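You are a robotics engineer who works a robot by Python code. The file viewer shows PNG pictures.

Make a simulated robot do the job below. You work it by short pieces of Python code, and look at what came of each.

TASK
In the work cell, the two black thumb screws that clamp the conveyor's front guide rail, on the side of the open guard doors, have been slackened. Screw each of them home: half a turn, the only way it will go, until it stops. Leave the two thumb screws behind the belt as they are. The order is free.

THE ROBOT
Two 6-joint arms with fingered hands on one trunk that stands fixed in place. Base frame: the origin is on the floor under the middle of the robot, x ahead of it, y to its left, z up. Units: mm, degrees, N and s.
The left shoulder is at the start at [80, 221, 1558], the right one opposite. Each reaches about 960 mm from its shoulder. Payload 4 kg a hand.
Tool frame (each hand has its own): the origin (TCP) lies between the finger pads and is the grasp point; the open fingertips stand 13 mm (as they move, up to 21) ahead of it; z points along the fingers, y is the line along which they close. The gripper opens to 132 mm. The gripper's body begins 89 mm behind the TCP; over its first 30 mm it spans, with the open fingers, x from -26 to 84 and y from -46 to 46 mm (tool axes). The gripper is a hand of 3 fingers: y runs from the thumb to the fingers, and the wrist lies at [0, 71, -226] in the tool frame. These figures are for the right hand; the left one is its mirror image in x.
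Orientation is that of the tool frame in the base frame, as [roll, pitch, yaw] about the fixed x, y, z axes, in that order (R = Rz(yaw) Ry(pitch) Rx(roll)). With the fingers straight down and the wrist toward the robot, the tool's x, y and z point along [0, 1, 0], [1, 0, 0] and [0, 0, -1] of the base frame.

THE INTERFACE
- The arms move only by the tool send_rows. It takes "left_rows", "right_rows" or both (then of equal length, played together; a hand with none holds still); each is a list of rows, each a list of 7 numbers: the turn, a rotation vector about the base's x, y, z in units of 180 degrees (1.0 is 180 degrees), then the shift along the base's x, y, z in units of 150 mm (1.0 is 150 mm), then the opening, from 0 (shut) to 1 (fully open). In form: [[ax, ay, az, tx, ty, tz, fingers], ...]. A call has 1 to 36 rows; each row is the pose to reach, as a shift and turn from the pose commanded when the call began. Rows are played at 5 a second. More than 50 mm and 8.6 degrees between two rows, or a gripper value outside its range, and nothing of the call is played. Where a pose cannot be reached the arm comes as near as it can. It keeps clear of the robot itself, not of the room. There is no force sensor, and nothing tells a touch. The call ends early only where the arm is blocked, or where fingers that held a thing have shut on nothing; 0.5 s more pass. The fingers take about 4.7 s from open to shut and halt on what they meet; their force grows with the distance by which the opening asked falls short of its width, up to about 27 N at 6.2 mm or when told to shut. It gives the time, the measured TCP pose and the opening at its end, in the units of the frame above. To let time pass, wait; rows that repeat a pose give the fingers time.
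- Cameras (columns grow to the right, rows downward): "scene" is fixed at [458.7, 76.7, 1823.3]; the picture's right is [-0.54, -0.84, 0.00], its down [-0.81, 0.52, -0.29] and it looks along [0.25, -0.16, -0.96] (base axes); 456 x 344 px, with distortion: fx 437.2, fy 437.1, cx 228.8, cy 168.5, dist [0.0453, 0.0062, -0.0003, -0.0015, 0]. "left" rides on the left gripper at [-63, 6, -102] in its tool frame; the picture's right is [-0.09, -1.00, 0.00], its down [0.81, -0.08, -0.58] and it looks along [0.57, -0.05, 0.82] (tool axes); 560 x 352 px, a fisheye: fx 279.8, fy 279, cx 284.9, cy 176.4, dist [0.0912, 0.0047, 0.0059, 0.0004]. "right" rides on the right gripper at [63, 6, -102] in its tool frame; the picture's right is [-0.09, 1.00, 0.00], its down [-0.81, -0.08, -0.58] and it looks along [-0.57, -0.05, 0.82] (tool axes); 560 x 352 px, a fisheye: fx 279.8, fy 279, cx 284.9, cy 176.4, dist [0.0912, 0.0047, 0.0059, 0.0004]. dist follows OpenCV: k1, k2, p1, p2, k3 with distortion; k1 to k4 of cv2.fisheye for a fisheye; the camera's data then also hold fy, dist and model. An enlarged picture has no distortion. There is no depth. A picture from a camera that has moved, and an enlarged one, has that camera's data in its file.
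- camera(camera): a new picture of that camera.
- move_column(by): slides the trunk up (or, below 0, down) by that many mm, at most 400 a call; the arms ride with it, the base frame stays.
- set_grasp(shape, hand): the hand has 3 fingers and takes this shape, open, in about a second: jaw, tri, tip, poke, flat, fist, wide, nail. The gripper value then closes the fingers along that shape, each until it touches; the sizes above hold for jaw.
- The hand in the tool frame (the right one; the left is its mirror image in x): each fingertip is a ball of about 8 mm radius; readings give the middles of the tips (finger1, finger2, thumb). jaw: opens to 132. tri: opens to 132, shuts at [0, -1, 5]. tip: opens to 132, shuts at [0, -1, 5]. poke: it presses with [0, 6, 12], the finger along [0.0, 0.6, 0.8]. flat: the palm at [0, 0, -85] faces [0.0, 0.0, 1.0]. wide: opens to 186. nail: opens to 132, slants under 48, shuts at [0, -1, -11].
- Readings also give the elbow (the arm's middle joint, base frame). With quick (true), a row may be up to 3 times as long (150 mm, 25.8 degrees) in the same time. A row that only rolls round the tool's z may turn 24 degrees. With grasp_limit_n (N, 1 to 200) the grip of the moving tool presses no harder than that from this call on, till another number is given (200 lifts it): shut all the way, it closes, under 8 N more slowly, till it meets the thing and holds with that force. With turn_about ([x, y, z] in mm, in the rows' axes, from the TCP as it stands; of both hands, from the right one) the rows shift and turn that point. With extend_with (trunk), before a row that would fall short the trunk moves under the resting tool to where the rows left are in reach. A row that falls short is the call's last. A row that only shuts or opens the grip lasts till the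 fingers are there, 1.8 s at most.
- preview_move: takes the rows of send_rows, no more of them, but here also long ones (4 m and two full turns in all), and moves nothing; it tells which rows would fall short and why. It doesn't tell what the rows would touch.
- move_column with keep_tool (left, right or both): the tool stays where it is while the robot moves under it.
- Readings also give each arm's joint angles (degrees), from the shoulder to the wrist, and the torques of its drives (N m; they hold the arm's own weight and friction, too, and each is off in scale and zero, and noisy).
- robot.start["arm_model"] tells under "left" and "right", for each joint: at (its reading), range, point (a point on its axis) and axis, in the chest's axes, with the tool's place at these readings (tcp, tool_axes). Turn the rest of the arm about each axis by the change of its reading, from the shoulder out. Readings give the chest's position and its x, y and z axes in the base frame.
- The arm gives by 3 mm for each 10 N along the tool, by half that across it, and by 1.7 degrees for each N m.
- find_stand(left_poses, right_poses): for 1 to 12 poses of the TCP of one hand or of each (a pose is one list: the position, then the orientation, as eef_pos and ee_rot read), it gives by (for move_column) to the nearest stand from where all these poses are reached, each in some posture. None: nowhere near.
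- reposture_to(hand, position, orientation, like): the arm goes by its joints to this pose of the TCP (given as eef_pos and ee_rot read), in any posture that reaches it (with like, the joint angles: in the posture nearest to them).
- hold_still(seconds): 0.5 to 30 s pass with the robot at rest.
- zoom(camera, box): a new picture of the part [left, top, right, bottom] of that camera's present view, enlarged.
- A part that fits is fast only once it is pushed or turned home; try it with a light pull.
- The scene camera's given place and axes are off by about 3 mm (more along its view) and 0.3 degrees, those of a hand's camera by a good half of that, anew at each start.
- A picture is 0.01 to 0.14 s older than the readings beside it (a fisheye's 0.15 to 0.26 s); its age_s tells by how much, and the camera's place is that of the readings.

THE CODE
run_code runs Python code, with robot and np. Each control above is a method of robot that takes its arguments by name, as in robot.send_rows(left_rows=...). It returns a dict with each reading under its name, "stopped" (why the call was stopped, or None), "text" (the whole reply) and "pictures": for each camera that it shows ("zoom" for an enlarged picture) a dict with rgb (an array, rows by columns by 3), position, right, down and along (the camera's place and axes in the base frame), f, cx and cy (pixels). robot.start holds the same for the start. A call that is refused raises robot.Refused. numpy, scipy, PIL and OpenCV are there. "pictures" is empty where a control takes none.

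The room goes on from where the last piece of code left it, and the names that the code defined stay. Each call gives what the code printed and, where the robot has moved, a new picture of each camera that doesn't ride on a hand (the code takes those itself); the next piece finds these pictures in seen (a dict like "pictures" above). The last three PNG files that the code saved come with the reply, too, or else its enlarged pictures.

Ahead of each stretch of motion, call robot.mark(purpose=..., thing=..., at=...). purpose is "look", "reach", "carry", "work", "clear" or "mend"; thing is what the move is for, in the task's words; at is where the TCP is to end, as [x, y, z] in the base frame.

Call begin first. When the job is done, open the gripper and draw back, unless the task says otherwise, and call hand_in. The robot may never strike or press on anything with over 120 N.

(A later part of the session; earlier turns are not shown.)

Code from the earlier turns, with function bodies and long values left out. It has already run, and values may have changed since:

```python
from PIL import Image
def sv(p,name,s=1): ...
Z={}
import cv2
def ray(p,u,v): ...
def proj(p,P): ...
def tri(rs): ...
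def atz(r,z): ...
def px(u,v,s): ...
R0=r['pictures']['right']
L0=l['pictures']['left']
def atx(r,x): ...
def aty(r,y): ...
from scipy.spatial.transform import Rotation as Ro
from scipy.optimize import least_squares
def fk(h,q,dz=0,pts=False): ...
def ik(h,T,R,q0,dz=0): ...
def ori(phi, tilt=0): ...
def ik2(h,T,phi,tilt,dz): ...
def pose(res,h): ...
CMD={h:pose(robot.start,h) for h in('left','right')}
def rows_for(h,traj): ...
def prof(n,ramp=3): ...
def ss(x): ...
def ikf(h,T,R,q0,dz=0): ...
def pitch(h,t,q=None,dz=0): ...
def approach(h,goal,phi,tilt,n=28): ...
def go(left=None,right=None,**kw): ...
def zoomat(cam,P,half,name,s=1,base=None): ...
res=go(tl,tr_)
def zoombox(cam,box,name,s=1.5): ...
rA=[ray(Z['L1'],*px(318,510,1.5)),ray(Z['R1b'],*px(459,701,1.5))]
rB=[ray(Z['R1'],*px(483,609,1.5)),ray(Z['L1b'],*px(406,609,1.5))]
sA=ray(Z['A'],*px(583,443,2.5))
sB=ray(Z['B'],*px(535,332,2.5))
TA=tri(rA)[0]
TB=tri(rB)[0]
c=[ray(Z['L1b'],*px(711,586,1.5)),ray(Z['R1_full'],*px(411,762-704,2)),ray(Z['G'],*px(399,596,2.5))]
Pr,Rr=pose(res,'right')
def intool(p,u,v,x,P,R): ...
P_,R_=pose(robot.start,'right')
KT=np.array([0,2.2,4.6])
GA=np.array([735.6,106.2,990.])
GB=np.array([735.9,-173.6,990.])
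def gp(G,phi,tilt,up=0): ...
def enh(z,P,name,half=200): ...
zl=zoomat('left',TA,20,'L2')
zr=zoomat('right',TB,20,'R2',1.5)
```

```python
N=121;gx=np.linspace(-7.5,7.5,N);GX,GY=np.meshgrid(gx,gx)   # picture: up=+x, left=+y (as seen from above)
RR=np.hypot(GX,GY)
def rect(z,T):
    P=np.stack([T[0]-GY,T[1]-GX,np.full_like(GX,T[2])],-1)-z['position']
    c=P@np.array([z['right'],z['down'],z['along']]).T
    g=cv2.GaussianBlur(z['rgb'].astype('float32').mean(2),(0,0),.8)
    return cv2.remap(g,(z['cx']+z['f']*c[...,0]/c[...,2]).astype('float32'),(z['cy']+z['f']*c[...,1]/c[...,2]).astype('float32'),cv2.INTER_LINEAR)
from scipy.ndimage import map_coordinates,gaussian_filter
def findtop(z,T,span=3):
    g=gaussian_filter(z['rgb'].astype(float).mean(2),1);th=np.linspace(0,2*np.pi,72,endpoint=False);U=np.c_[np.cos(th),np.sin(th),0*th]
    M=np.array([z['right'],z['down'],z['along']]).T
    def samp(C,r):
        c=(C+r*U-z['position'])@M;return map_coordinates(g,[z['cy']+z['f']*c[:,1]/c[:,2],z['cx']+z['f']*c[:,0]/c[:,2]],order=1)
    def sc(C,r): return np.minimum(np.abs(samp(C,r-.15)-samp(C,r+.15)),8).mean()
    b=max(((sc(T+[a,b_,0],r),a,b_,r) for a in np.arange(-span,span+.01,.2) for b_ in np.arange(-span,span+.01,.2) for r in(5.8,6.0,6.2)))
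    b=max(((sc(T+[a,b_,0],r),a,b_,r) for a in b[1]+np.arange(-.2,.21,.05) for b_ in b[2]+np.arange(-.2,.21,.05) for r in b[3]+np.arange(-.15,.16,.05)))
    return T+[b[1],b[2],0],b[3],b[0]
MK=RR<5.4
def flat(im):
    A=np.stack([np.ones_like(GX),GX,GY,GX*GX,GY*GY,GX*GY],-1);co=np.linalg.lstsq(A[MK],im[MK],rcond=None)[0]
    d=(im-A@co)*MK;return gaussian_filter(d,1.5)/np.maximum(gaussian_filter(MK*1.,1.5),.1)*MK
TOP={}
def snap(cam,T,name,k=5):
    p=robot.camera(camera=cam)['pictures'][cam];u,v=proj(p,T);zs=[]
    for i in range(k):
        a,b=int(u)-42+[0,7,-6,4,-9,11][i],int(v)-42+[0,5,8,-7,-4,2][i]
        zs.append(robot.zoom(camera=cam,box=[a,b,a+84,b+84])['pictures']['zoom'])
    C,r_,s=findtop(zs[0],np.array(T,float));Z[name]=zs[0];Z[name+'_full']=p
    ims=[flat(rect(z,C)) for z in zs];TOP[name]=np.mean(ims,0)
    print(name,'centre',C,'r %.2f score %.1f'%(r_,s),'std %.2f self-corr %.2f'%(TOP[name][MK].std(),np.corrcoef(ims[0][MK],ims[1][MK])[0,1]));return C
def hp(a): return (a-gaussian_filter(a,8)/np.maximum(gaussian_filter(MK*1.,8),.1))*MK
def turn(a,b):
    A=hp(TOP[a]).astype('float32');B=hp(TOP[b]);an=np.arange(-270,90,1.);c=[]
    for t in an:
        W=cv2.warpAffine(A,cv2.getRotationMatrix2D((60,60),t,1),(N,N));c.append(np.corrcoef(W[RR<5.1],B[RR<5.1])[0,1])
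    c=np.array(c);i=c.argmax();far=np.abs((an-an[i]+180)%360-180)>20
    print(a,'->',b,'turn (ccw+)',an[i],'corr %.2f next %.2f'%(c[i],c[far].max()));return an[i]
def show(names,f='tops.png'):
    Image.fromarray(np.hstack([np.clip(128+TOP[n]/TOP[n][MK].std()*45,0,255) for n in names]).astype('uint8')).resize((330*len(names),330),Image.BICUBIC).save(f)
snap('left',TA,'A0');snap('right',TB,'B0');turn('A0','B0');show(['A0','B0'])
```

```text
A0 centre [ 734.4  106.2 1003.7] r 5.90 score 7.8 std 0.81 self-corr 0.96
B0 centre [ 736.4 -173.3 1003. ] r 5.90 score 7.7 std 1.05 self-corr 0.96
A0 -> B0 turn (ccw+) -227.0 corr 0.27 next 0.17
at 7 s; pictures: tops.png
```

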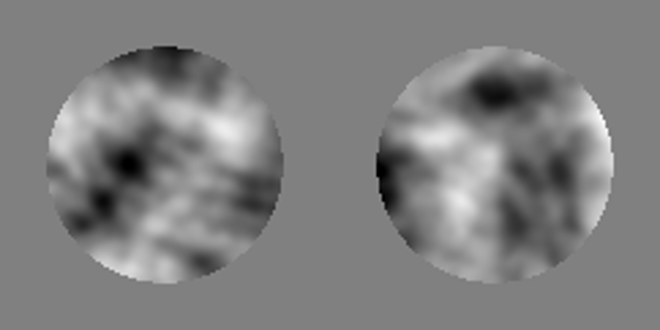

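```python
GA=np.array([735.2,106.2,990.])
Pg,Rg=gp(GA,158,15)
robot.mark(purpose='reach',thing='left front thumb screw',at=[round(float(v),1) for v in Pg])
res=robot.move_column(by=-95,keep_tool='both');print(res['text'])
snap('left',TA,'A1');snap('right',TB,'B1');turn('A0','A1');turn('B0','B1')
```

```text
time: 8.9
left_eef_pos: [738.8, 104.1, 1057.1]
left_ee_rot: [169.9, -0.1, -112.2]
left_grip_width: 47.8
left_shape: jaw
left_fingertips: [[-12.5, 32.1, 5.5], [12.2, 31.9, 4.4], [0.0, -32.5, 3.8]]
left_joint angles: [-9.4, 45.8, 0.0, 61.3, 6.5, -77.7, 167.5]
left_joint torques: [-1.43, 22.0, -0.04, 8.09, -0.05, 0.32, 0.1]
left_elbow: [372.3, 173.2, 1232.0]
right_eef_pos: [731.0, -179.0, 1057.5]
right_ee_rot: [179.8, 0.0, -98.9]
right_grip_width: 48.0
right_shape: jaw
right_fingertips: [[12.0, 32.0, 5.1], [-12.3, 31.9, 5.3], [0.1, -32.9, 4.4]]
right_joint angles: [-5.2, 36.1, 0.0, 77.6, -9.4, -74.7, -166.6]
right_joint torques: [-0.33, 24.43, 0.47, 7.75, -0.1, 0.29, -0.13]
right_elbow: [332.3, -199.6, 1183.0]
trunk travel left (down, up): [-716.0, 124.0]
chest position: [5.4, -0.6, 1464.0]
chest axes: [[1.0, 0.0, -0.004], [0.0, 1.0, 0.0002], [0.004, -0.0002, 1.0]]
A1 centre [ 735.4  107.  1003.7] r 5.90 score 7.7 std 0.79 self-corr 0.97
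B1 centre [ 735.1 -175.5 1003. ] r 5.85 score 7.7 std 1.00 self-corr 0.96
A0 -> A1 turn (ccw+) -1.0 corr 0.78 next 0.29
B0 -> B1 turn (ccw+) 0.0 corr 0.87 next 0.35
at 9 s; pictures: scene, 055_zoom.png, 056_zoom.png, 057_zoom.png
```

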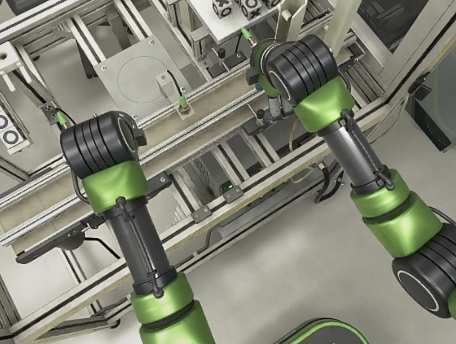

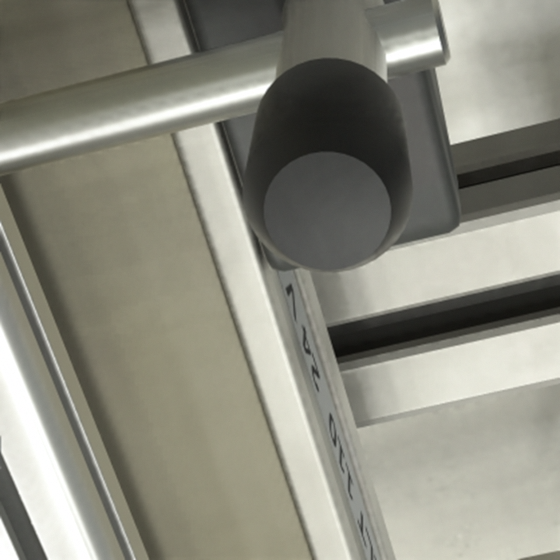

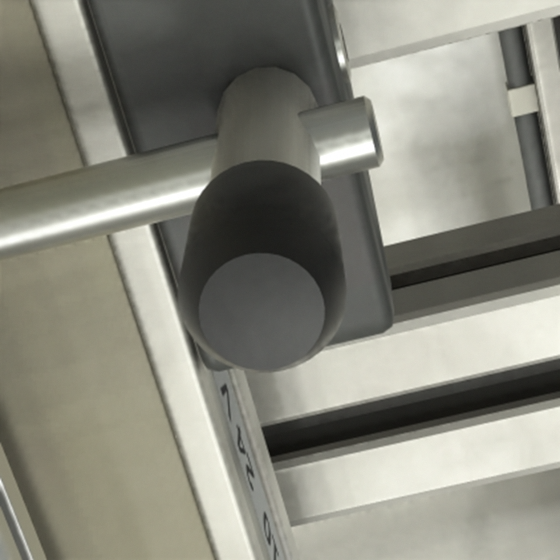

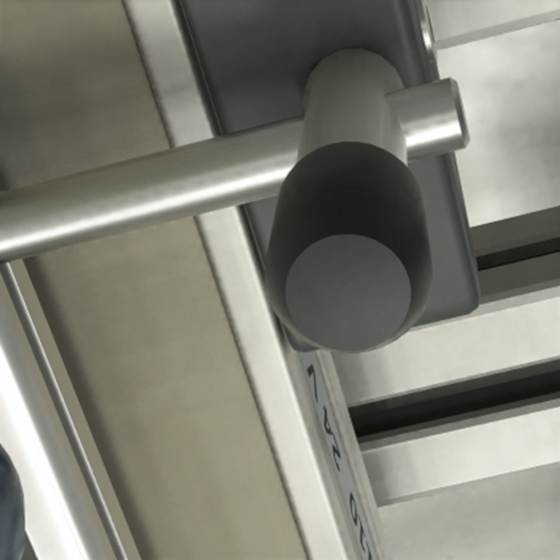

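```python
CMD['left']=(np.array([738.0,104.5,1056.8]),ori(158,10));CMD['right']=(np.array([731.1,-178.6,1056.2]),ori(171,0))
GA=np.array([735.2,106.5,990.]);Pg,Rg=gp(GA,158,15);P0=CMD['left'][0]
t=[(P0+(Pg-P0)*s,ori(158,10+5*min(1,s*1.5)),.36-.13*s) for s in prof(8,2)]
res=go(t)
C=snap('left',TA,'A2');turn('A0','A2')
P_,R_=pose(res,'left');print('knob in tool',R_.T@(np.r_[C[:2],990]-P_),'goal',Pg)
zoomat('left',TA,70,'L3',1.5);zoomat('right',GA,33,'R3',1.5);show(['A0','A2'])
```

```text
time: 11.1
left_eef_pos: [737.6, 107.1, 992.9]
left_ee_rot: [164.8, 0.2, -112.2]
left_grip_width: 29.5
left_shape: jaw
left_fingertips: [[-12.1, 23.4, 6.2], [12.6, 23.2, 6.2], [-0.5, -23.9, 3.9]]
left_joint angles: [-9.9, 49.7, 0.0, 43.8, 5.3, -69.1, 166.8]
left_joint torques: [-0.33, 21.56, -0.17, 8.23, -0.11, 0.35, -0.03]
left_elbow: [384.6, 170.5, 1250.5]
right_eef_pos: [730.8, -179.0, 1057.0]
right_ee_rot: [179.7, 0.0, -98.9]
right_grip_width: 48.0
right_shape: jaw
right_fingertips: [[12.0, 32.0, 5.1], [-12.3, 31.9, 5.3], [0.1, -32.9, 4.4]]
right_joint angles: [-5.2, 36.0, 0.0, 77.5, -9.4, -74.7, -166.6]
right_joint torques: [-0.44, 24.08, 0.17, 7.46, -0.16, 0.4, -0.09]
right_elbow: [332.3, -199.6, 1183.0]
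left joints allow a turn about the tool's z of: [30.0, 0.0]
trunk travel left (down, up): [-716.0, 124.0]
chest position: [5.3, -0.6, 1463.9]
chest axes: [[1.0, 0.0, -0.0039], [0.0, 1.0, 0.0002], [0.0039, -0.0002, 1.0]]
A2 centre [ 735.   108.5 1003.7] r 5.75 score 6.6 std 1.02 self-corr 0.98
A0 -> A2 turn (ccw+) 11.0 corr 0.41 next 0.26
knob in tool [-0.3  2.1  3.6] goal [738.3 105.3 993.9]
Traceback (most recent call last):
  File "code16", line 8, in <module>
    zoomat('left',TA,70,'L3',1.5);zoomat('right',GA,33,'R3',1.5);show(['A0','A2'])
                                  ~~~~~~^^^^^^^^^^^^^^^^^^^^^^^^
  File "code10", line 12, in zoomat
    u,v=proj(p,P);z=robot.zoom(camera=cam,box=[int(round(u-half)),int(round(v-half)),int(round(u-half))+2*half,int(round(v-half))+2*half])['pictures']['zoom']
                    ~~~~~~~~~~^^^^^^^^^^^^^^^^^^^^^^^^^^^^^^^^^^^^^^^^^^^^^^^^^^^^^^^^^^^^^^^^^^^^^^^^^^^^^^^^^^^^^^^^^^^^^^^^^^^^^^^^^^^^
Refused: 353 is not a number from 0 to 352
at 11 s; pictures: scene, L3.png
```

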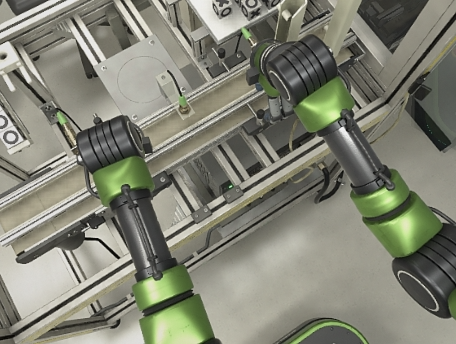

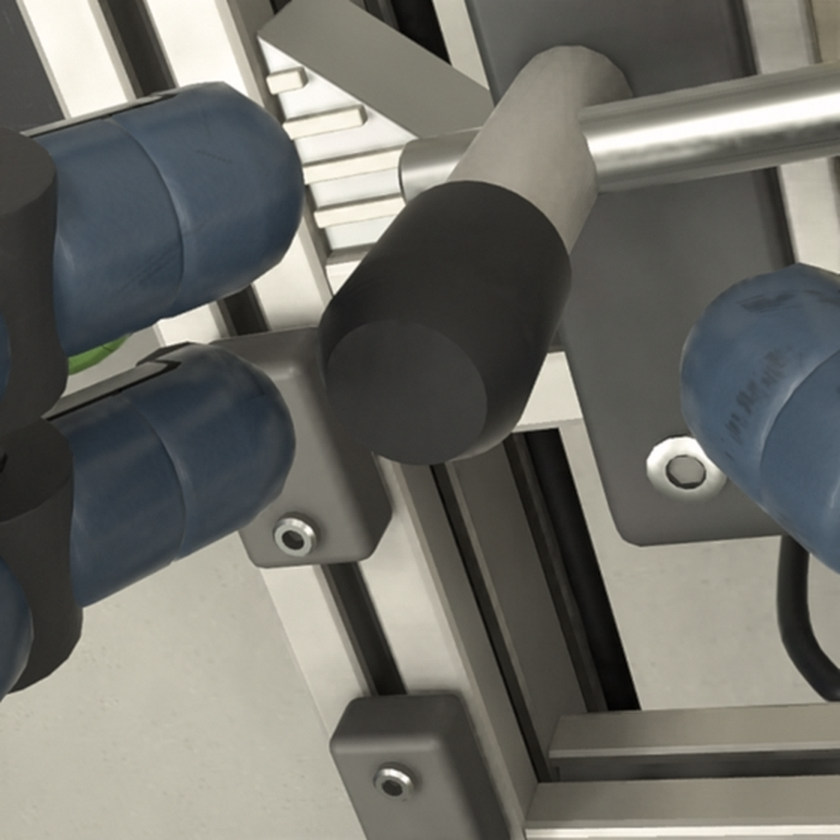

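```python
def zoomat(cam,P,half,name,s=1):
    p=robot.camera(camera=cam)['pictures'][cam];H,W=p['rgb'].shape[:2]
    u,v=proj(p,P);a=int(np.clip(u-half,0,W-2*half));b=int(np.clip(v-half,0,H-2*half))
    z=robot.zoom(camera=cam,box=[a,b,a+2*half,b+2*half])['pictures']['zoom']
    Z[name]=z;Z[name+'_full']=p;sv(z,name+'.png',s);return z
res=go([(Pg,Rg,0)]*2,grasp_limit_n=15)
C=snap('left',TA+[0,1,0],'A3');turn('A2','A3');turn('A0','A3')
P_,R_=pose(res,'left');print('knob in tool',R_.T@(np.r_[C[:2],990]-P_))
zoomat('left',TA,70,'L3',1.5);zoomat('right',GA,33,'R3',1.5);show(['A0','A2','A3'])
t=[(*gp(GA,158-192*s,15),0) for s in prof(30,2)]
print(robot.preview_move(left_rows=rows_for('left',t))['text'])
```

```text
time: 13.4
left_eef_pos: [738.1, 106.7, 992.6]
left_ee_rot: [164.8, 0.2, -112.2]
left_grip_width: 6.7
left_shape: jaw
left_fingertips: [[-11.3, 14.9, 5.5], [12.2, 2.9, 3.1], [0.0, -9.9, 2.7]]
left_joint angles: [-9.8, 49.5, 0.0, 44.0, 5.4, -69.0, 166.8]
left_joint torques: [-1.51, 22.33, 0.37, 8.6, -0.31, -0.05, 0.02]
left_elbow: [383.4, 168.5, 1247.7]
right_eef_pos: [730.8, -180.7, 1056.7]
right_ee_rot: [179.7, 0.0, -98.9]
right_grip_width: 48.0
right_shape: jaw
right_fingertips: [[12.0, 32.0, 5.1], [-12.3, 31.9, 5.3], [0.1, -32.9, 4.4]]
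right_joint angles: [-5.2, 36.0, 0.0, 77.6, -9.4, -74.8, -166.6]
right_joint torques: [-0.65, 23.39, 0.48, 7.79, -0.14, 0.34, -0.07]
right_elbow: [330.3, -200.1, 1179.3]
left joints allow a turn about the tool's z of: [30.0, 0.0]
trunk travel left (down, up): [-716.0, 124.0]
chest position: [6.2, -0.3, 1463.9]
chest axes: [[1.0, -0.0001, -0.0045], [0.0001, 1.0, 0.0002], [0.0045, -0.0002, 1.0]]
A3 centre [ 738.2  108.6 1003.7] r 5.75 score 7.0 std 0.95 self-corr 0.96
A2 -> A3 turn (ccw+) -4.0 corr 0.44 next 0.26
A0 -> A3 turn (ccw+) 1.0 corr 0.45 next 0.26
knob in tool [-1.8 -0.1  2.7]
left hand would fall short: row 28, 29, 30 (row 28: joint 6 at its end (1 is at the shoulder); short by 2.0 mm and 171.0 degrees; another posture of the arm reaches the last pose; with extend_with the robot looks for a place from which the rows are in reach)
left fingertips at the last pose, as now bent (base frame): [[739.0, 90.0, 992.0], [742.0, 117.0, 991.0], [725.0, 114.0, 988.0]]
at 13 s; pictures: scene, L3.png, R3.png, tops.png
```

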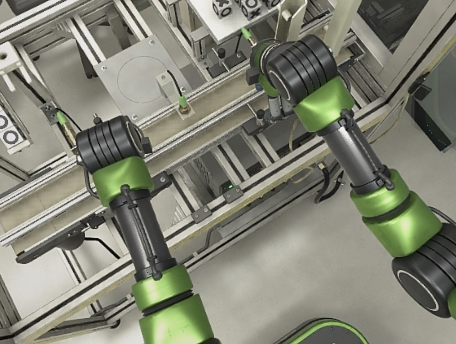

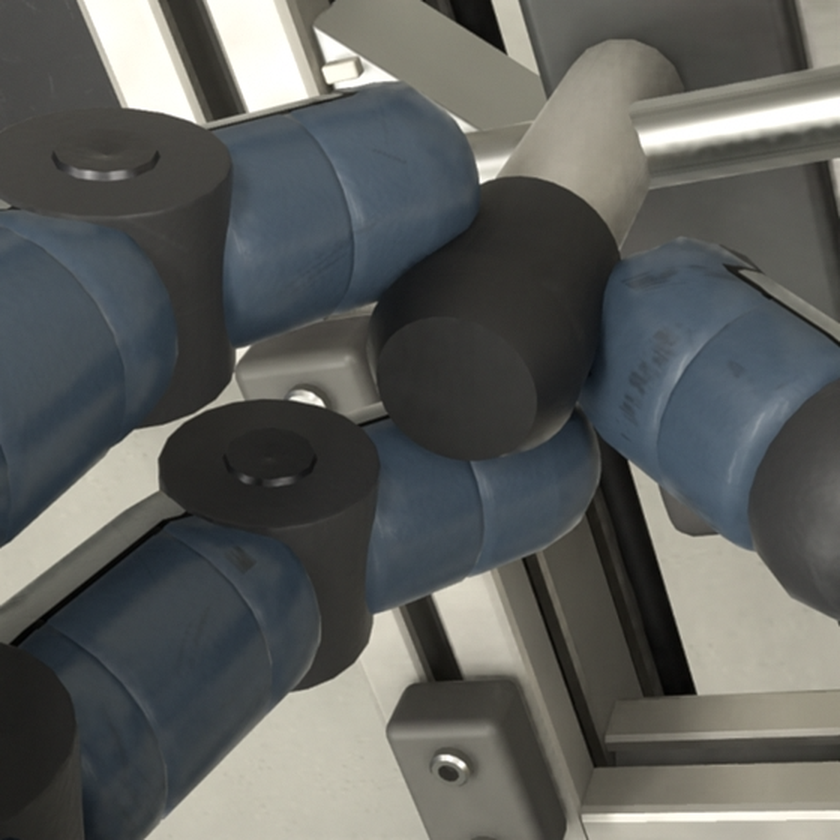

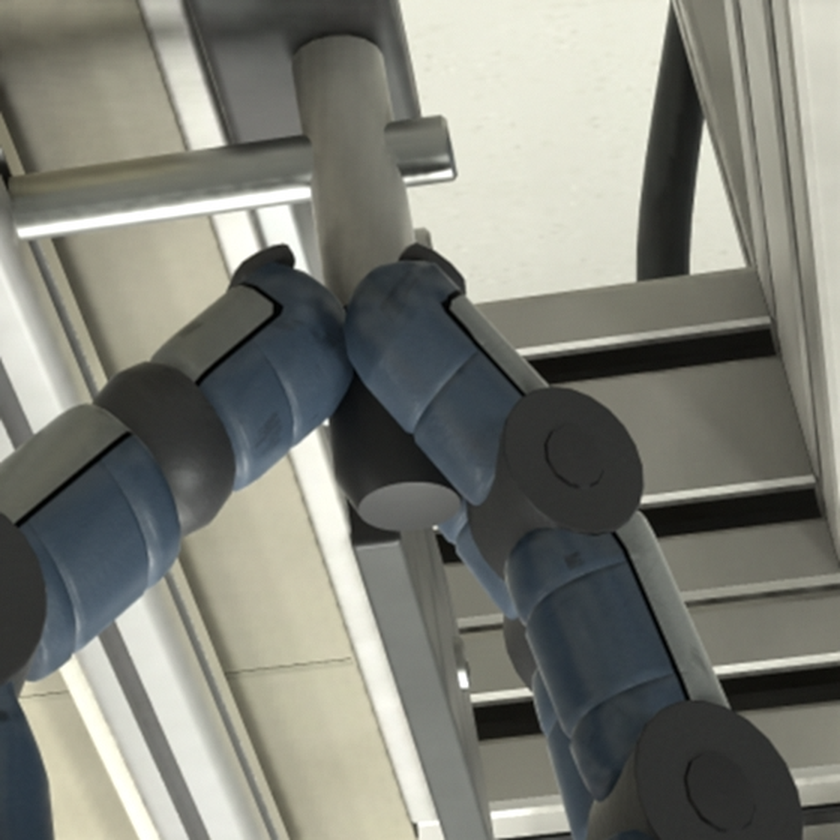

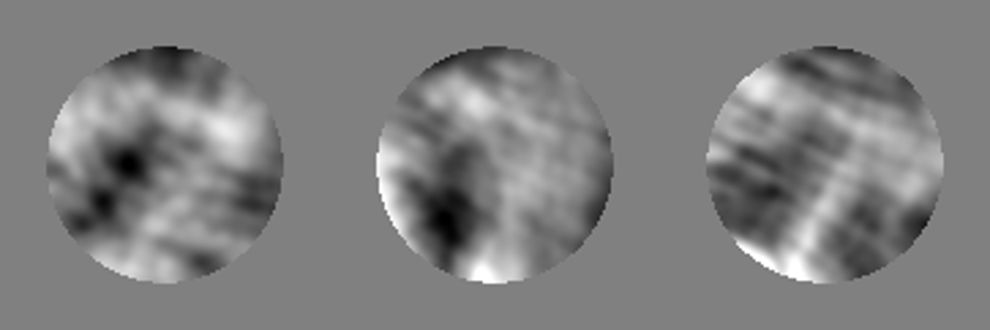

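```python
def circ(res,h):
    P_,R_=pose(res,h);T=np.array(res[h+'_fingertips'])@R_.T
    s=least_squares(lambda x:np.hypot(*(T[:,:2]-x[:2]).T)-x[2],[0,0,15]).x
    return R_.T@np.r_[s[:2],T[:,2].mean()],s[2],P_[:2]+s[:2],T[:,2]+P_[2]
print(circ(res,'left'))
for z in(1003.7,1002):
    C=atz(ray(Z['L3'],*px(458,388,1.5)),z);print(C,R_.T@(np.r_[C[:2],990]-P_))
print(tri([ray(Z['L3'],*px(458,388,1.5)),ray(Z['R3'],*px(407,506,1.5))]))
```

```text
(array([-1.9,  4.3,  4.2]), np.float64(14.180484578969418), array([734. , 110.4]), array([991.2, 990.3, 987.4]))
[ 738.5  108.9 1003.7] [-2.2 -0.2  2.6]
[ 737.6  108.  1002. ] [-1.   0.2  2.8]
(array([ 736.9,  107.5, 1001.1]), [0.23, 0.23])
at 13 s; pictures: none, as the robot has not moved
```

```python
def overlay(p,P_,R_,tips,s,crop=None):
    im=cv2.resize(p['rgb'],None,fx=s,fy=s,interpolation=cv2.INTER_CUBIC)
    for t_ in tips:
        C=P_+R_@np.array(t_);d=C-p['position'];d/=np.linalg.norm(d);a=np.cross(d,[1,0,0]);a/=np.linalg.norm(a);b=np.cross(d,a)
        for th in np.linspace(0,6.28,40):
            u,v=(proj(p,C+8*(a*np.cos(th)+b*np.sin(th)))+.5)*s-.5;cv2.circle(im,(int(u),int(v)),1,(255,0,0),-1)
    return im if crop is None else im[crop[1]*s:crop[3]*s,crop[0]*s:crop[2]*s]
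Image.fromarray(overlay(Z['L3'],P_,R_,res['left_fingertips'],2)).save('o1.png')
Image.fromarray(overlay(Z['A2_full'],np.array([737.6,107.1,992.9]),R_,[[-12.1,23.4,6.2],[12.6,23.2,6.2],[-0.5,-23.9,3.9]],6,[200,100,380,220])).save('o2.png')
Pr,Rr=pose(res,'right');zoomat('right',Pr,95,'R4')
Image.fromarray(overlay(Z['R4'],Pr,Rr,res['right_fingertips'],2)).save('o3.png')
```

```text
at 13 s; pictures: o2.png, R4.png, o3.png
```

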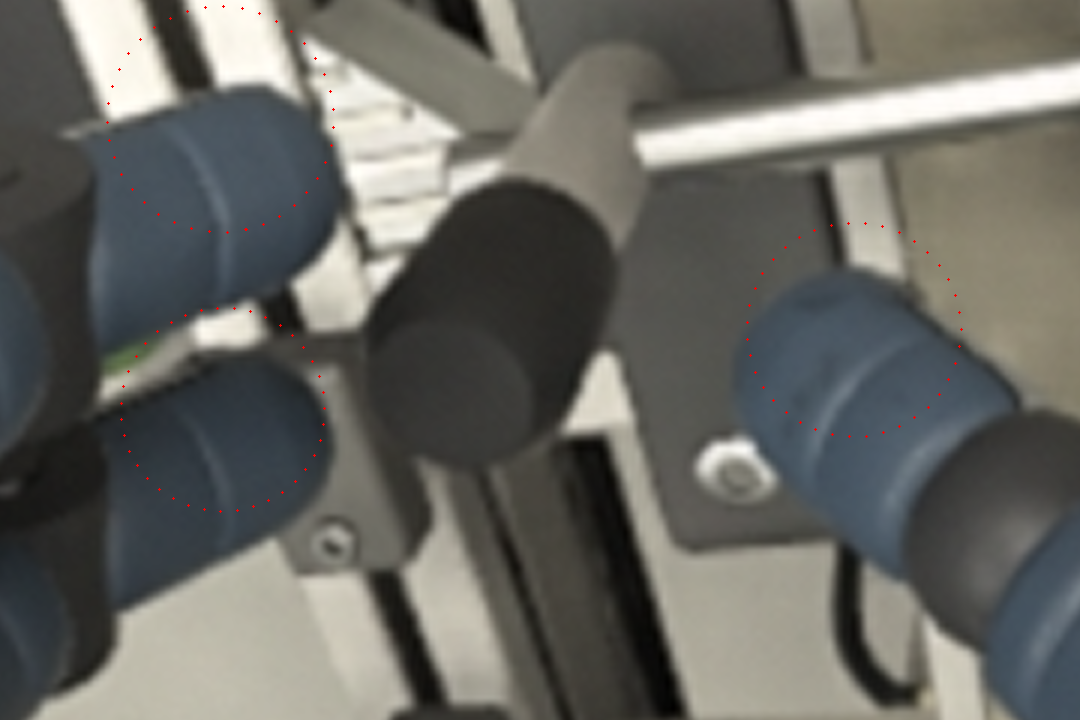

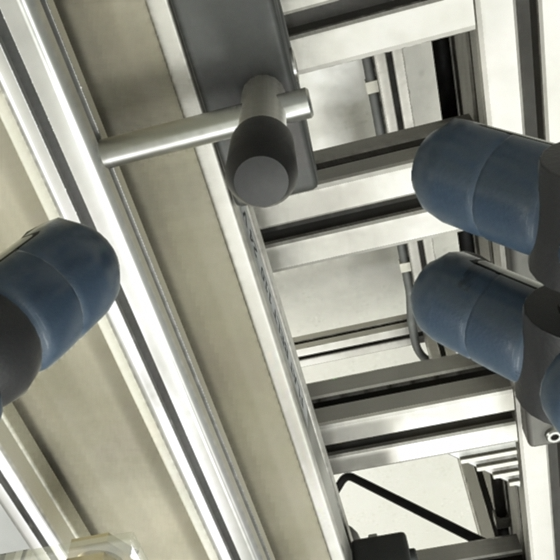

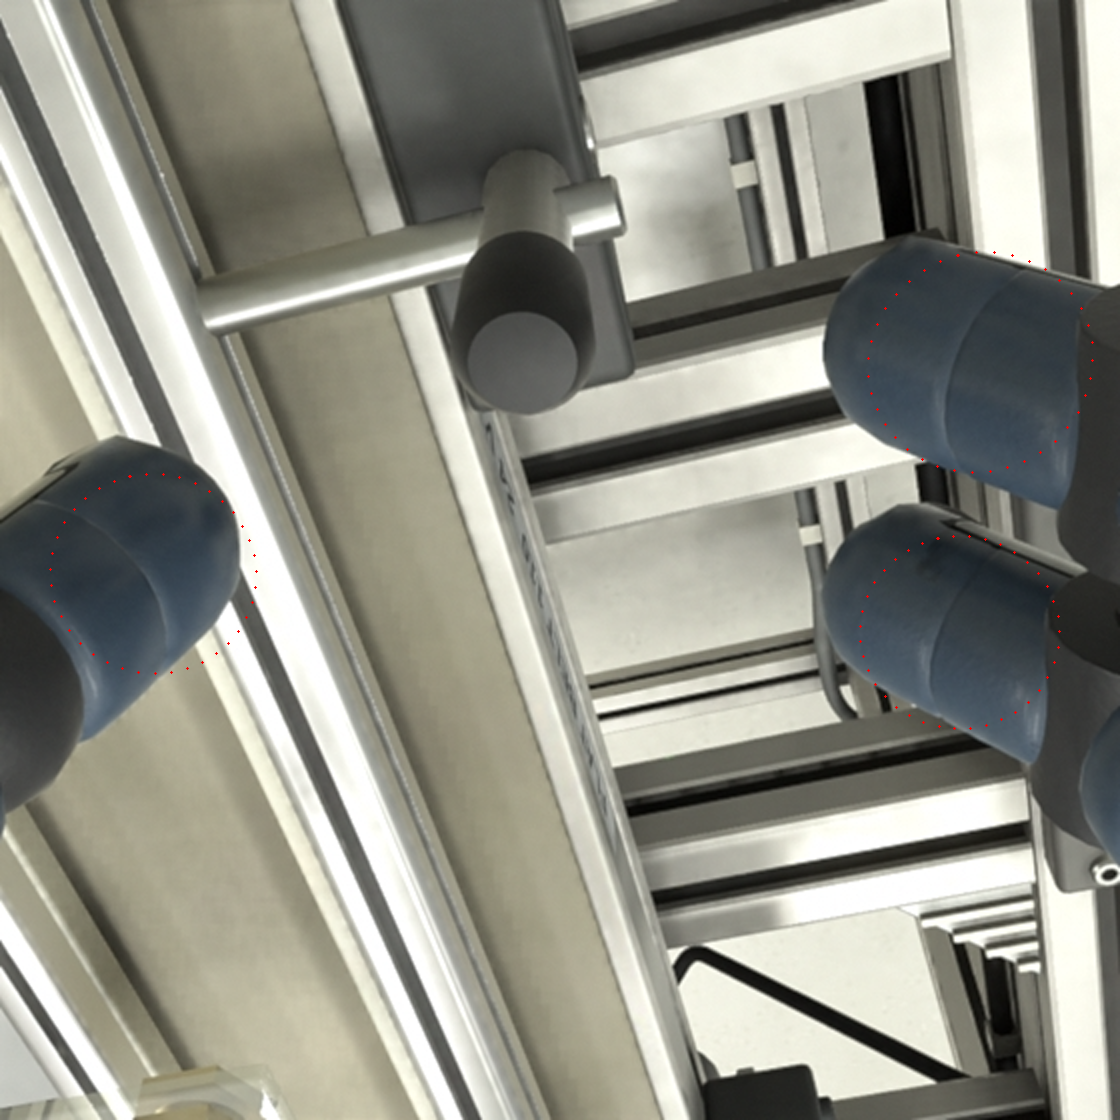

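```python
def chk(p,P,R): return R.T@(p['position']-P),np.round(R.T@p['along']*100,1)
print(chk(L0,*pose(robot.start,'left')),chk(R0,*pose(robot.start,'right')))
print(chk(Z['A2_full'],np.array([737.6,107.1,992.9]),R_),chk(Z['L3'],P_,R_),chk(Z['R4'],Pr,Rr))
print(chk(Z['L1'],np.array([737.3,104.9,1056.5]),Ro.from_euler('xyz',[169.8,-.1,-112.2],degrees=True).as_matrix()))
Image.fromarray(overlay(Z['L3'],P_,R_,res['left_fingertips'],2)).save('o1.png')
a=overlay(L0,*pose(robot.start,'left'),robot.start['left_fingertips'],3,[90,80,470,200]);b=overlay(R0,*pose(robot.start,'right'),robot.start['right_fingertips'],3,[100,80,480,200])
Image.fromarray(np.vstack([a,b])).save('o2.png')
```

```text
(array([ -63.2,    4.1, -102.6]), array([57.2, -5.3, 81.9])) (array([  62. ,    6.2, -101.2]), array([-57.3,  -5.3,  81.8]))
(array([ -61. ,    7.4, -102.9]), array([57.3, -5.4, 81.8])) (array([ -62.8,    4.8, -101.8]), array([57.4, -5.6, 81.7])) (array([  62.6,    5.3, -100.6]), array([-57.2,  -5.5,  81.8]))
(array([ -62.3,    6.4, -102.4]), array([57.3, -5.4, 81.8]))
at 13 s; pictures: o1.png, o2.png
```

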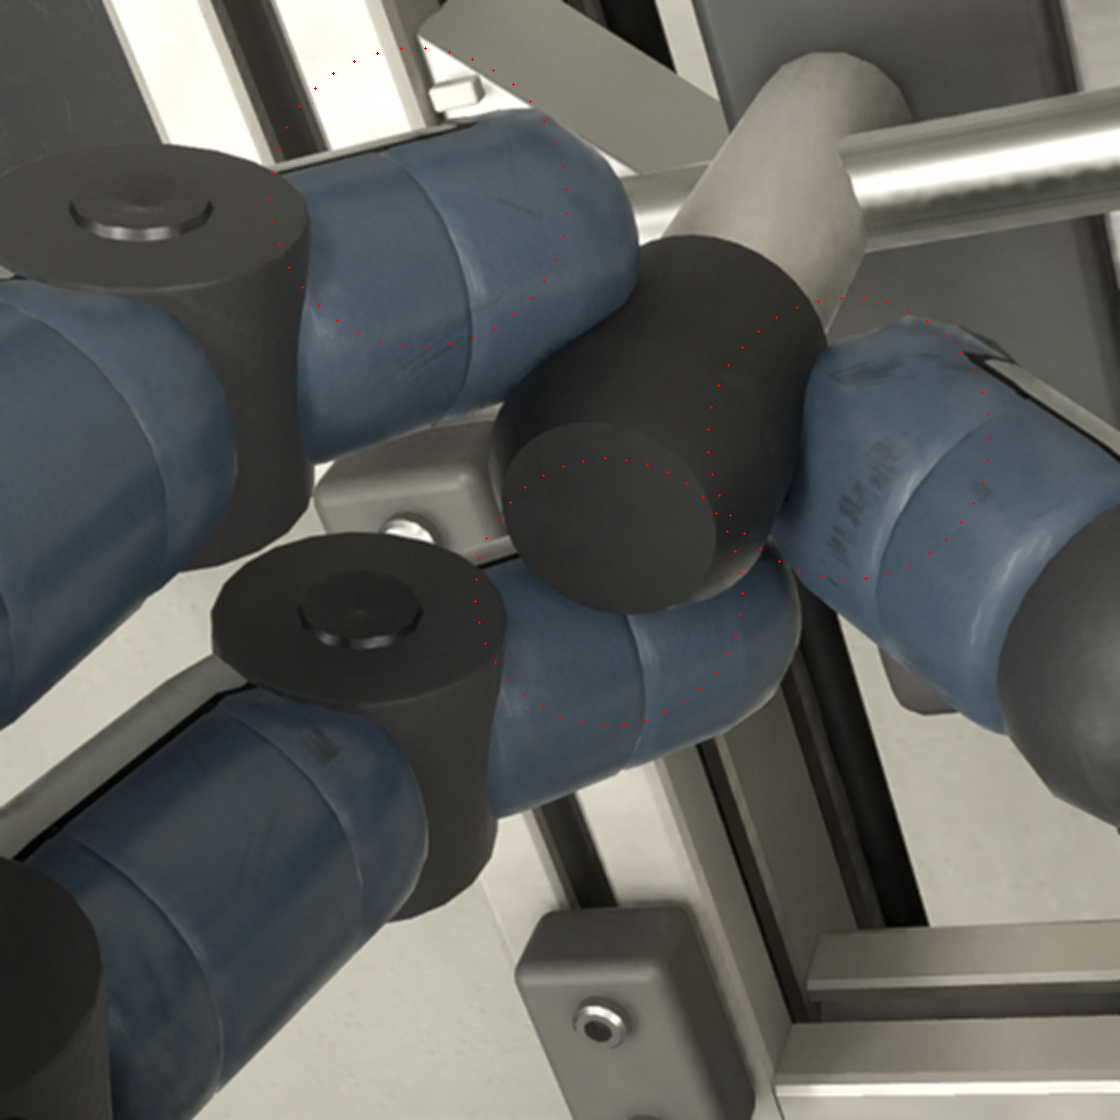

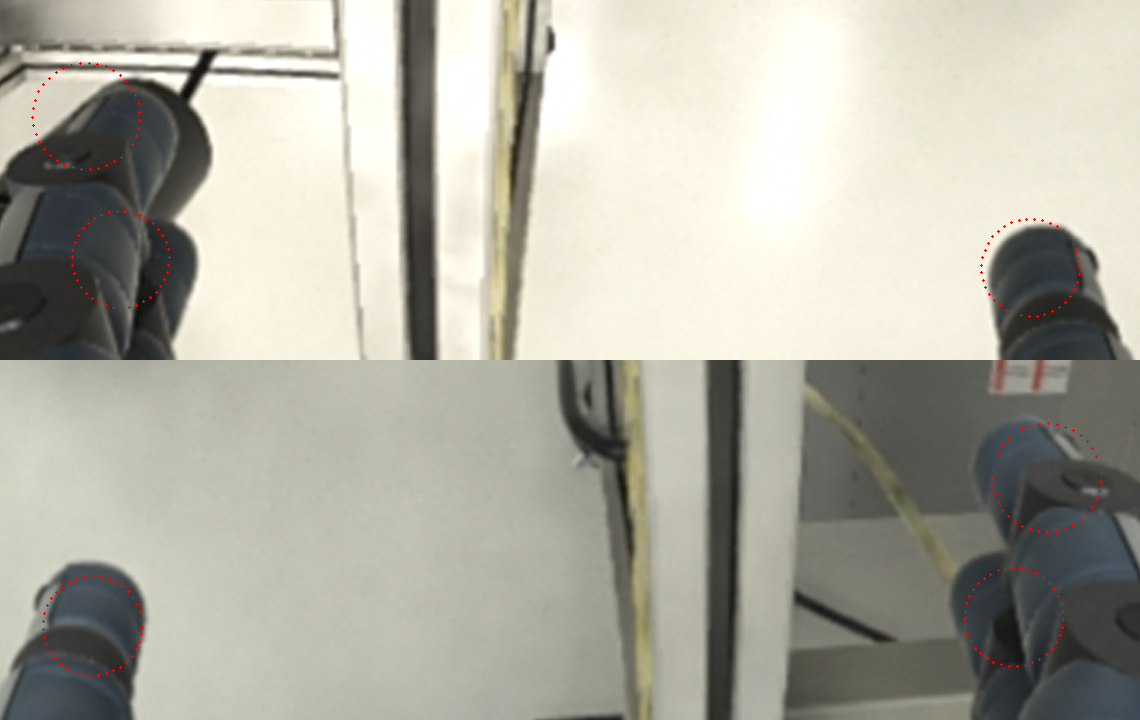

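```python
KL=np.array([-2.0,4.0,4.2]);AX=CMD['left'][0]+CMD['left'][1]@KL;print(AX)
def gl(phi,up=0,tilt=15):
    R=ori(phi,tilt);return AX-R@KL+[0,0,up],R
def topguess(cam,res_,kt):
    p=robot.camera(camera=cam)['pictures'][cam];return p
def snap_px(cam,uv,name,z=1002.):
    p=robot.camera(camera=cam)['pictures'][cam];T=atz(ray(p,*uv),z);C=snap(cam,T,name,6);return proj(p,C)
uvA=proj(Z['L3_full'],atz(ray(Z['L3'],*px(458,388,1.5)),1002));uvA=snap_px('left',uvA,'A3');print(uvA)
robot.mark(purpose='work',thing='left front thumb screw',at=[round(float(v),1) for v in gl(-34)[0]])
res=go([(*gl(158-50*s),0) for s in prof(9,1)],grasp_limit_n=15)
print(snap_px('left',uvA,'A4'));turn('A3','A4');turn('A0','A4');print(circ(res,'left'))
zoomat('left',TA,70,'L4',1.5);zoomat('right',GA,33,'R4',1.5);show(['A0','A3','A4'])
```

```text
[734.4 109.  990.9]
A3 centre [ 737.4  107.8 1002. ] r 5.85 score 7.1 std 0.92 self-corr 0.94
[273.1 168.8]
time: 15.9
left_eef_pos: [734.6, 104.5, 992.5]
left_ee_rot: [165.0, -0.2, -162.0]
left_grip_width: 4.8
left_shape: jaw
left_fingertips: [[-11.3, 14.9, 5.5], [10.9, -0.5, 1.9], [-0.1, -8.7, 3.1]]
left_joint angles: [-9.4, 50.3, 0.0, 42.5, 22.2, -81.3, 116.3]
left_joint torques: [-3.14, 23.88, -0.28, 8.16, 0.42, 0.53, -0.03]
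left_elbow: [391.6, 171.1, 1252.0]
right_eef_pos: [730.4, -180.3, 1057.0]
right_ee_rot: [179.7, 0.0, -98.9]
right_grip_width: 48.0
right_shape: jaw
right_fingertips: [[12.0, 32.0, 5.1], [-12.3, 31.9, 5.3], [0.1, -32.9, 4.4]]
right_joint angles: [-5.2, 36.1, 0.0, 77.5, -9.4, -74.7, -166.6]
right_joint torques: [-0.37, 23.37, 0.07, 7.59, -0.19, 0.39, -0.11]
right_elbow: [328.9, -196.5, 1183.2]
left joints allow a turn about the tool's z of: [20.0, -50.0]
trunk travel left (down, up): [-716.0, 124.0]
chest position: [5.8, 0.1, 1463.4]
chest axes: [[1.0, 0.0001, -0.0038], [-0.0001, 1.0, -0.0001], [0.0038, 0.0001, 1.0]]
A4 centre [ 732.9  107.6 1002. ] r 5.90 score 7.7 std 8.16 self-corr 1.00
[270.1 168.9]
A3 -> A4 turn (ccw+) -64.0 corr 0.33 next 0.30
A0 -> A4 turn (ccw+) -88.0 corr 0.21 next 0.13
(array([-1.5,  5.2,  4.4]), np.float64(13.801298189338404), array([734.1, 110.8]), array([991. , 990.6, 987.3]))
at 16 s; pictures: scene, L4.png, R4.png, tops.png
```

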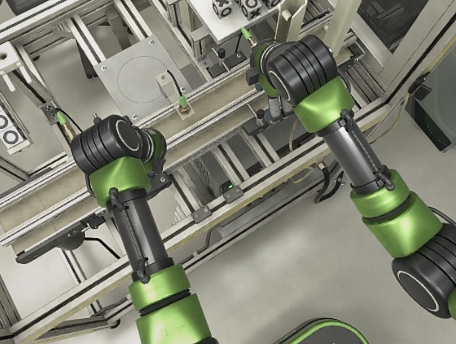

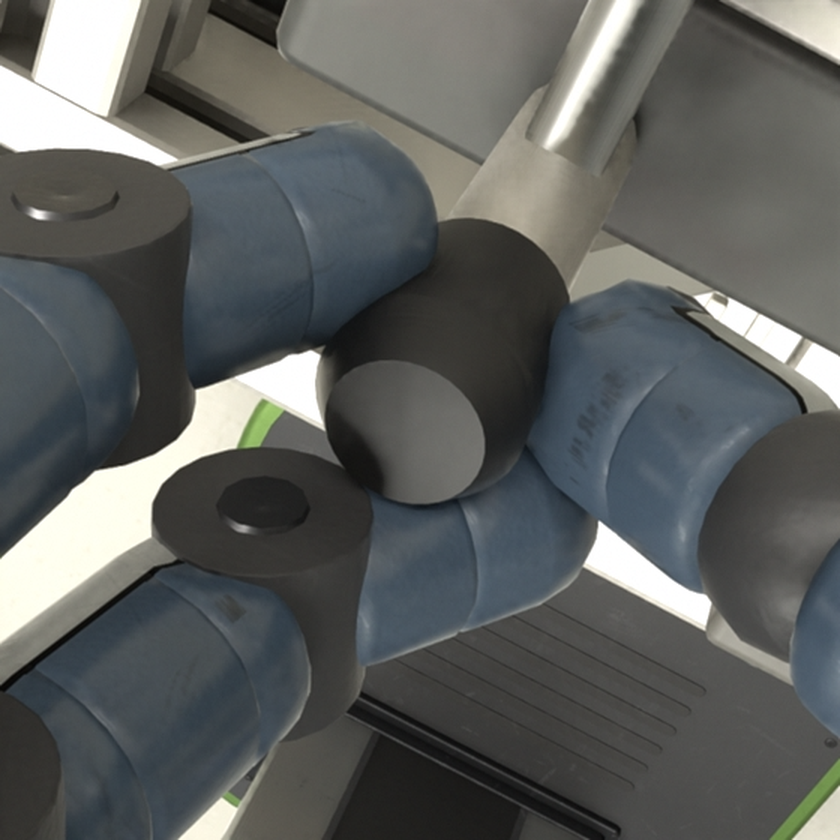

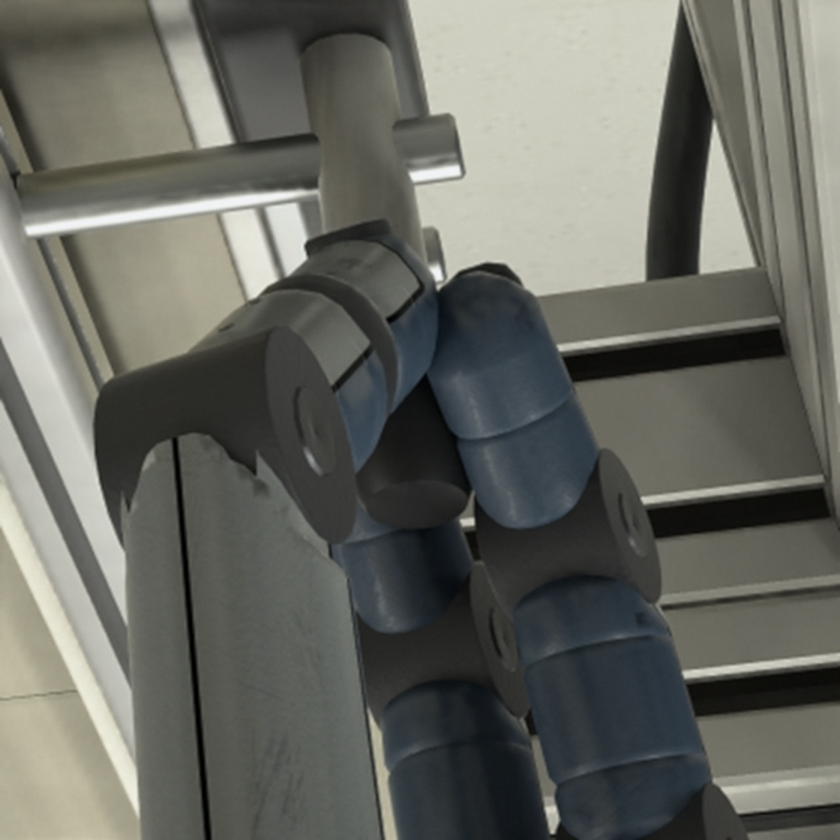

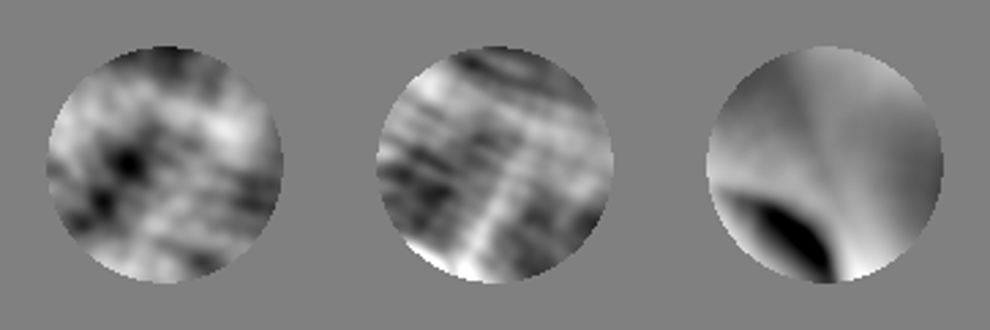

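```python
def hpimg(z,uv=None,half=130,gain=45,s1=1.0,s2=5):
    g=z['rgb'].astype(float).mean(2);d=gaussian_filter(g,s1)-gaussian_filter(g,s2)
    im=np.clip(128+gain*d,0,255).astype('uint8')
    if uv is not None: im=cv2.getRectSubPix(im,(2*half,2*half),(float(uv[0]),float(uv[1])))
    return cv2.resize(im,(620,620),interpolation=cv2.INTER_CUBIC)
CT={'A0':[734.4,106.2,1003.7],'A1':[735.4,107,1003.7],'A2':[735,108.5,1003.7],'A3':[737.4,107.8,1002],'A4':[732.9,107.6,1002]}
ims=[hpimg(Z[n],proj(Z[n],np.array(CT[n])-[0,0,10]),175 if n!='A0' else 125) for n in('A0','A2','A3','A4')]
Image.fromarray(np.vstack([np.hstack(ims[:2]),np.hstack(ims[2:])])).save('h.png')
```

```text
at 16 s; pictures: h.png
```

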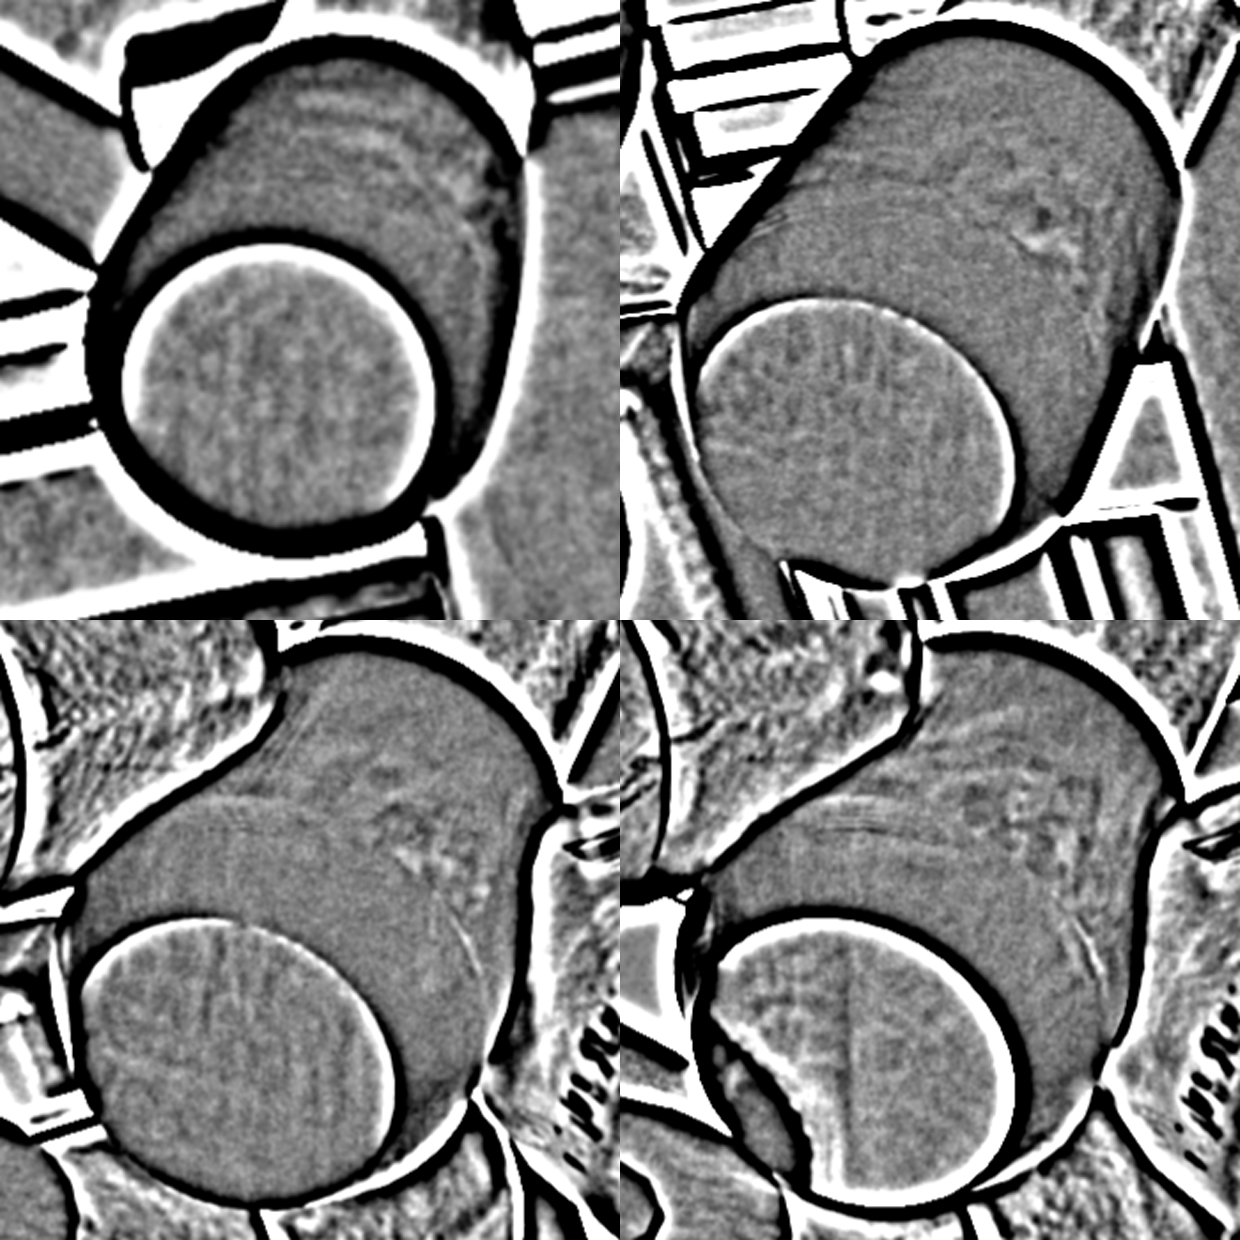

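```python
def sampP(z,P,sig=.8,order=3):
    g=gaussian_filter(z['rgb'].astype(float).mean(2),sig);c=(P-z['position'])@np.array([z['right'],z['down'],z['along']]).T
    return map_coordinates(g,[z['cy']+z['f']*c[...,1]/c[...,2],z['cx']+z['f']*c[...,0]/c[...,2]],order=order)
def rim(z,C):
    th=np.radians(np.arange(0,360,1.));rs=np.arange(5.4,6.4,.01)
    P=np.array(C)+np.stack([np.outer(np.cos(th),rs),np.outer(np.sin(th),rs),np.zeros((360,len(rs)))],-1)
    d=np.abs(np.gradient(sampP(z,P,.9),axis=1));w=d.max(1);dd=np.maximum(d-w[:,None]*.4,0)
    return th,(dd*rs).sum(1)/dd.sum(1),w
def facets(z,C,ns=range(10,50)):
    th,r_,w=rim(z,C);ok=w>max(.35,.3*np.median(w))
    A=np.c_[np.ones(360),*[f(k*th) for k in range(1,7) for f in(np.cos,np.sin)]]
    e=r_-A@np.linalg.lstsq(A[ok],r_[ok],rcond=None)[0];e=np.clip(e,-.05,.05)*ok
    return {n:(e*np.exp(1j*n*th)).sum()/ok.sum()*2 for n in ns}
for n in CT:
    F=facets(Z[n],CT[n]);b=sorted(F,key=lambda k:-abs(F[k]))[:3];print(n,[(k,round(abs(F[k])*1000,1),round(np.degrees(np.angle(F[k]))/k,1)) for k in b])
def unwrap(z,C):
    az=np.degrees(np.arctan2(*(z['position']-C)[[1,0]]));th=np.arange(-180,180,1.);h=np.arange(6,20,.12)
    P=np.array(C)+np.stack(np.broadcast_arrays(8*np.cos(np.radians(th))[None],8*np.sin(np.radians(th))[None],-h[:,None]),-1)
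    g=sampP(z,P,.8,1);m=np.abs((th-az+180)%360-180)<75
    return (gaussian_filter(g,1.5)-gaussian_filter(g,7))*m
U={n:unwrap(Z[n],np.array(CT[n])) for n in CT}
Image.fromarray(np.clip(128+55*np.vstack(list(U.values())),0,255).astype('uint8')[:,100:340]).resize((600,1400)).save('u.png')
```

```text
A0 [(10, np.float64(12.8), np.float64(9.9)), (13, np.float64(10.3), np.float64(-7.4)), (14, np.float64(8.7), np.float64(-11.9))]
A1 [(10, np.float64(13.4), np.float64(10.3)), (12, np.float64(9.1), np.float64(-3.1)), (15, np.float64(8.8), np.float64(6.2))]
A2 [(10, np.float64(15.6), np.float64(6.1)), (13, np.float64(13.1), np.float64(12.0)), (11, np.float64(12.9), np.float64(-13.3))]
A3 [(11, np.float64(15.7), np.float64(15.7)), (10, np.float64(14.3), np.float64(-0.8)), (12, np.float64(7.8), np.float64(6.3))]
A4 [(14, np.float64(9.9), np.float64(5.7)), (26, np.float64(7.6), np.float64(6.5)), (36, np.float64(7.0), np.float64(-1.8))]
at 16 s; pictures: u.png
```

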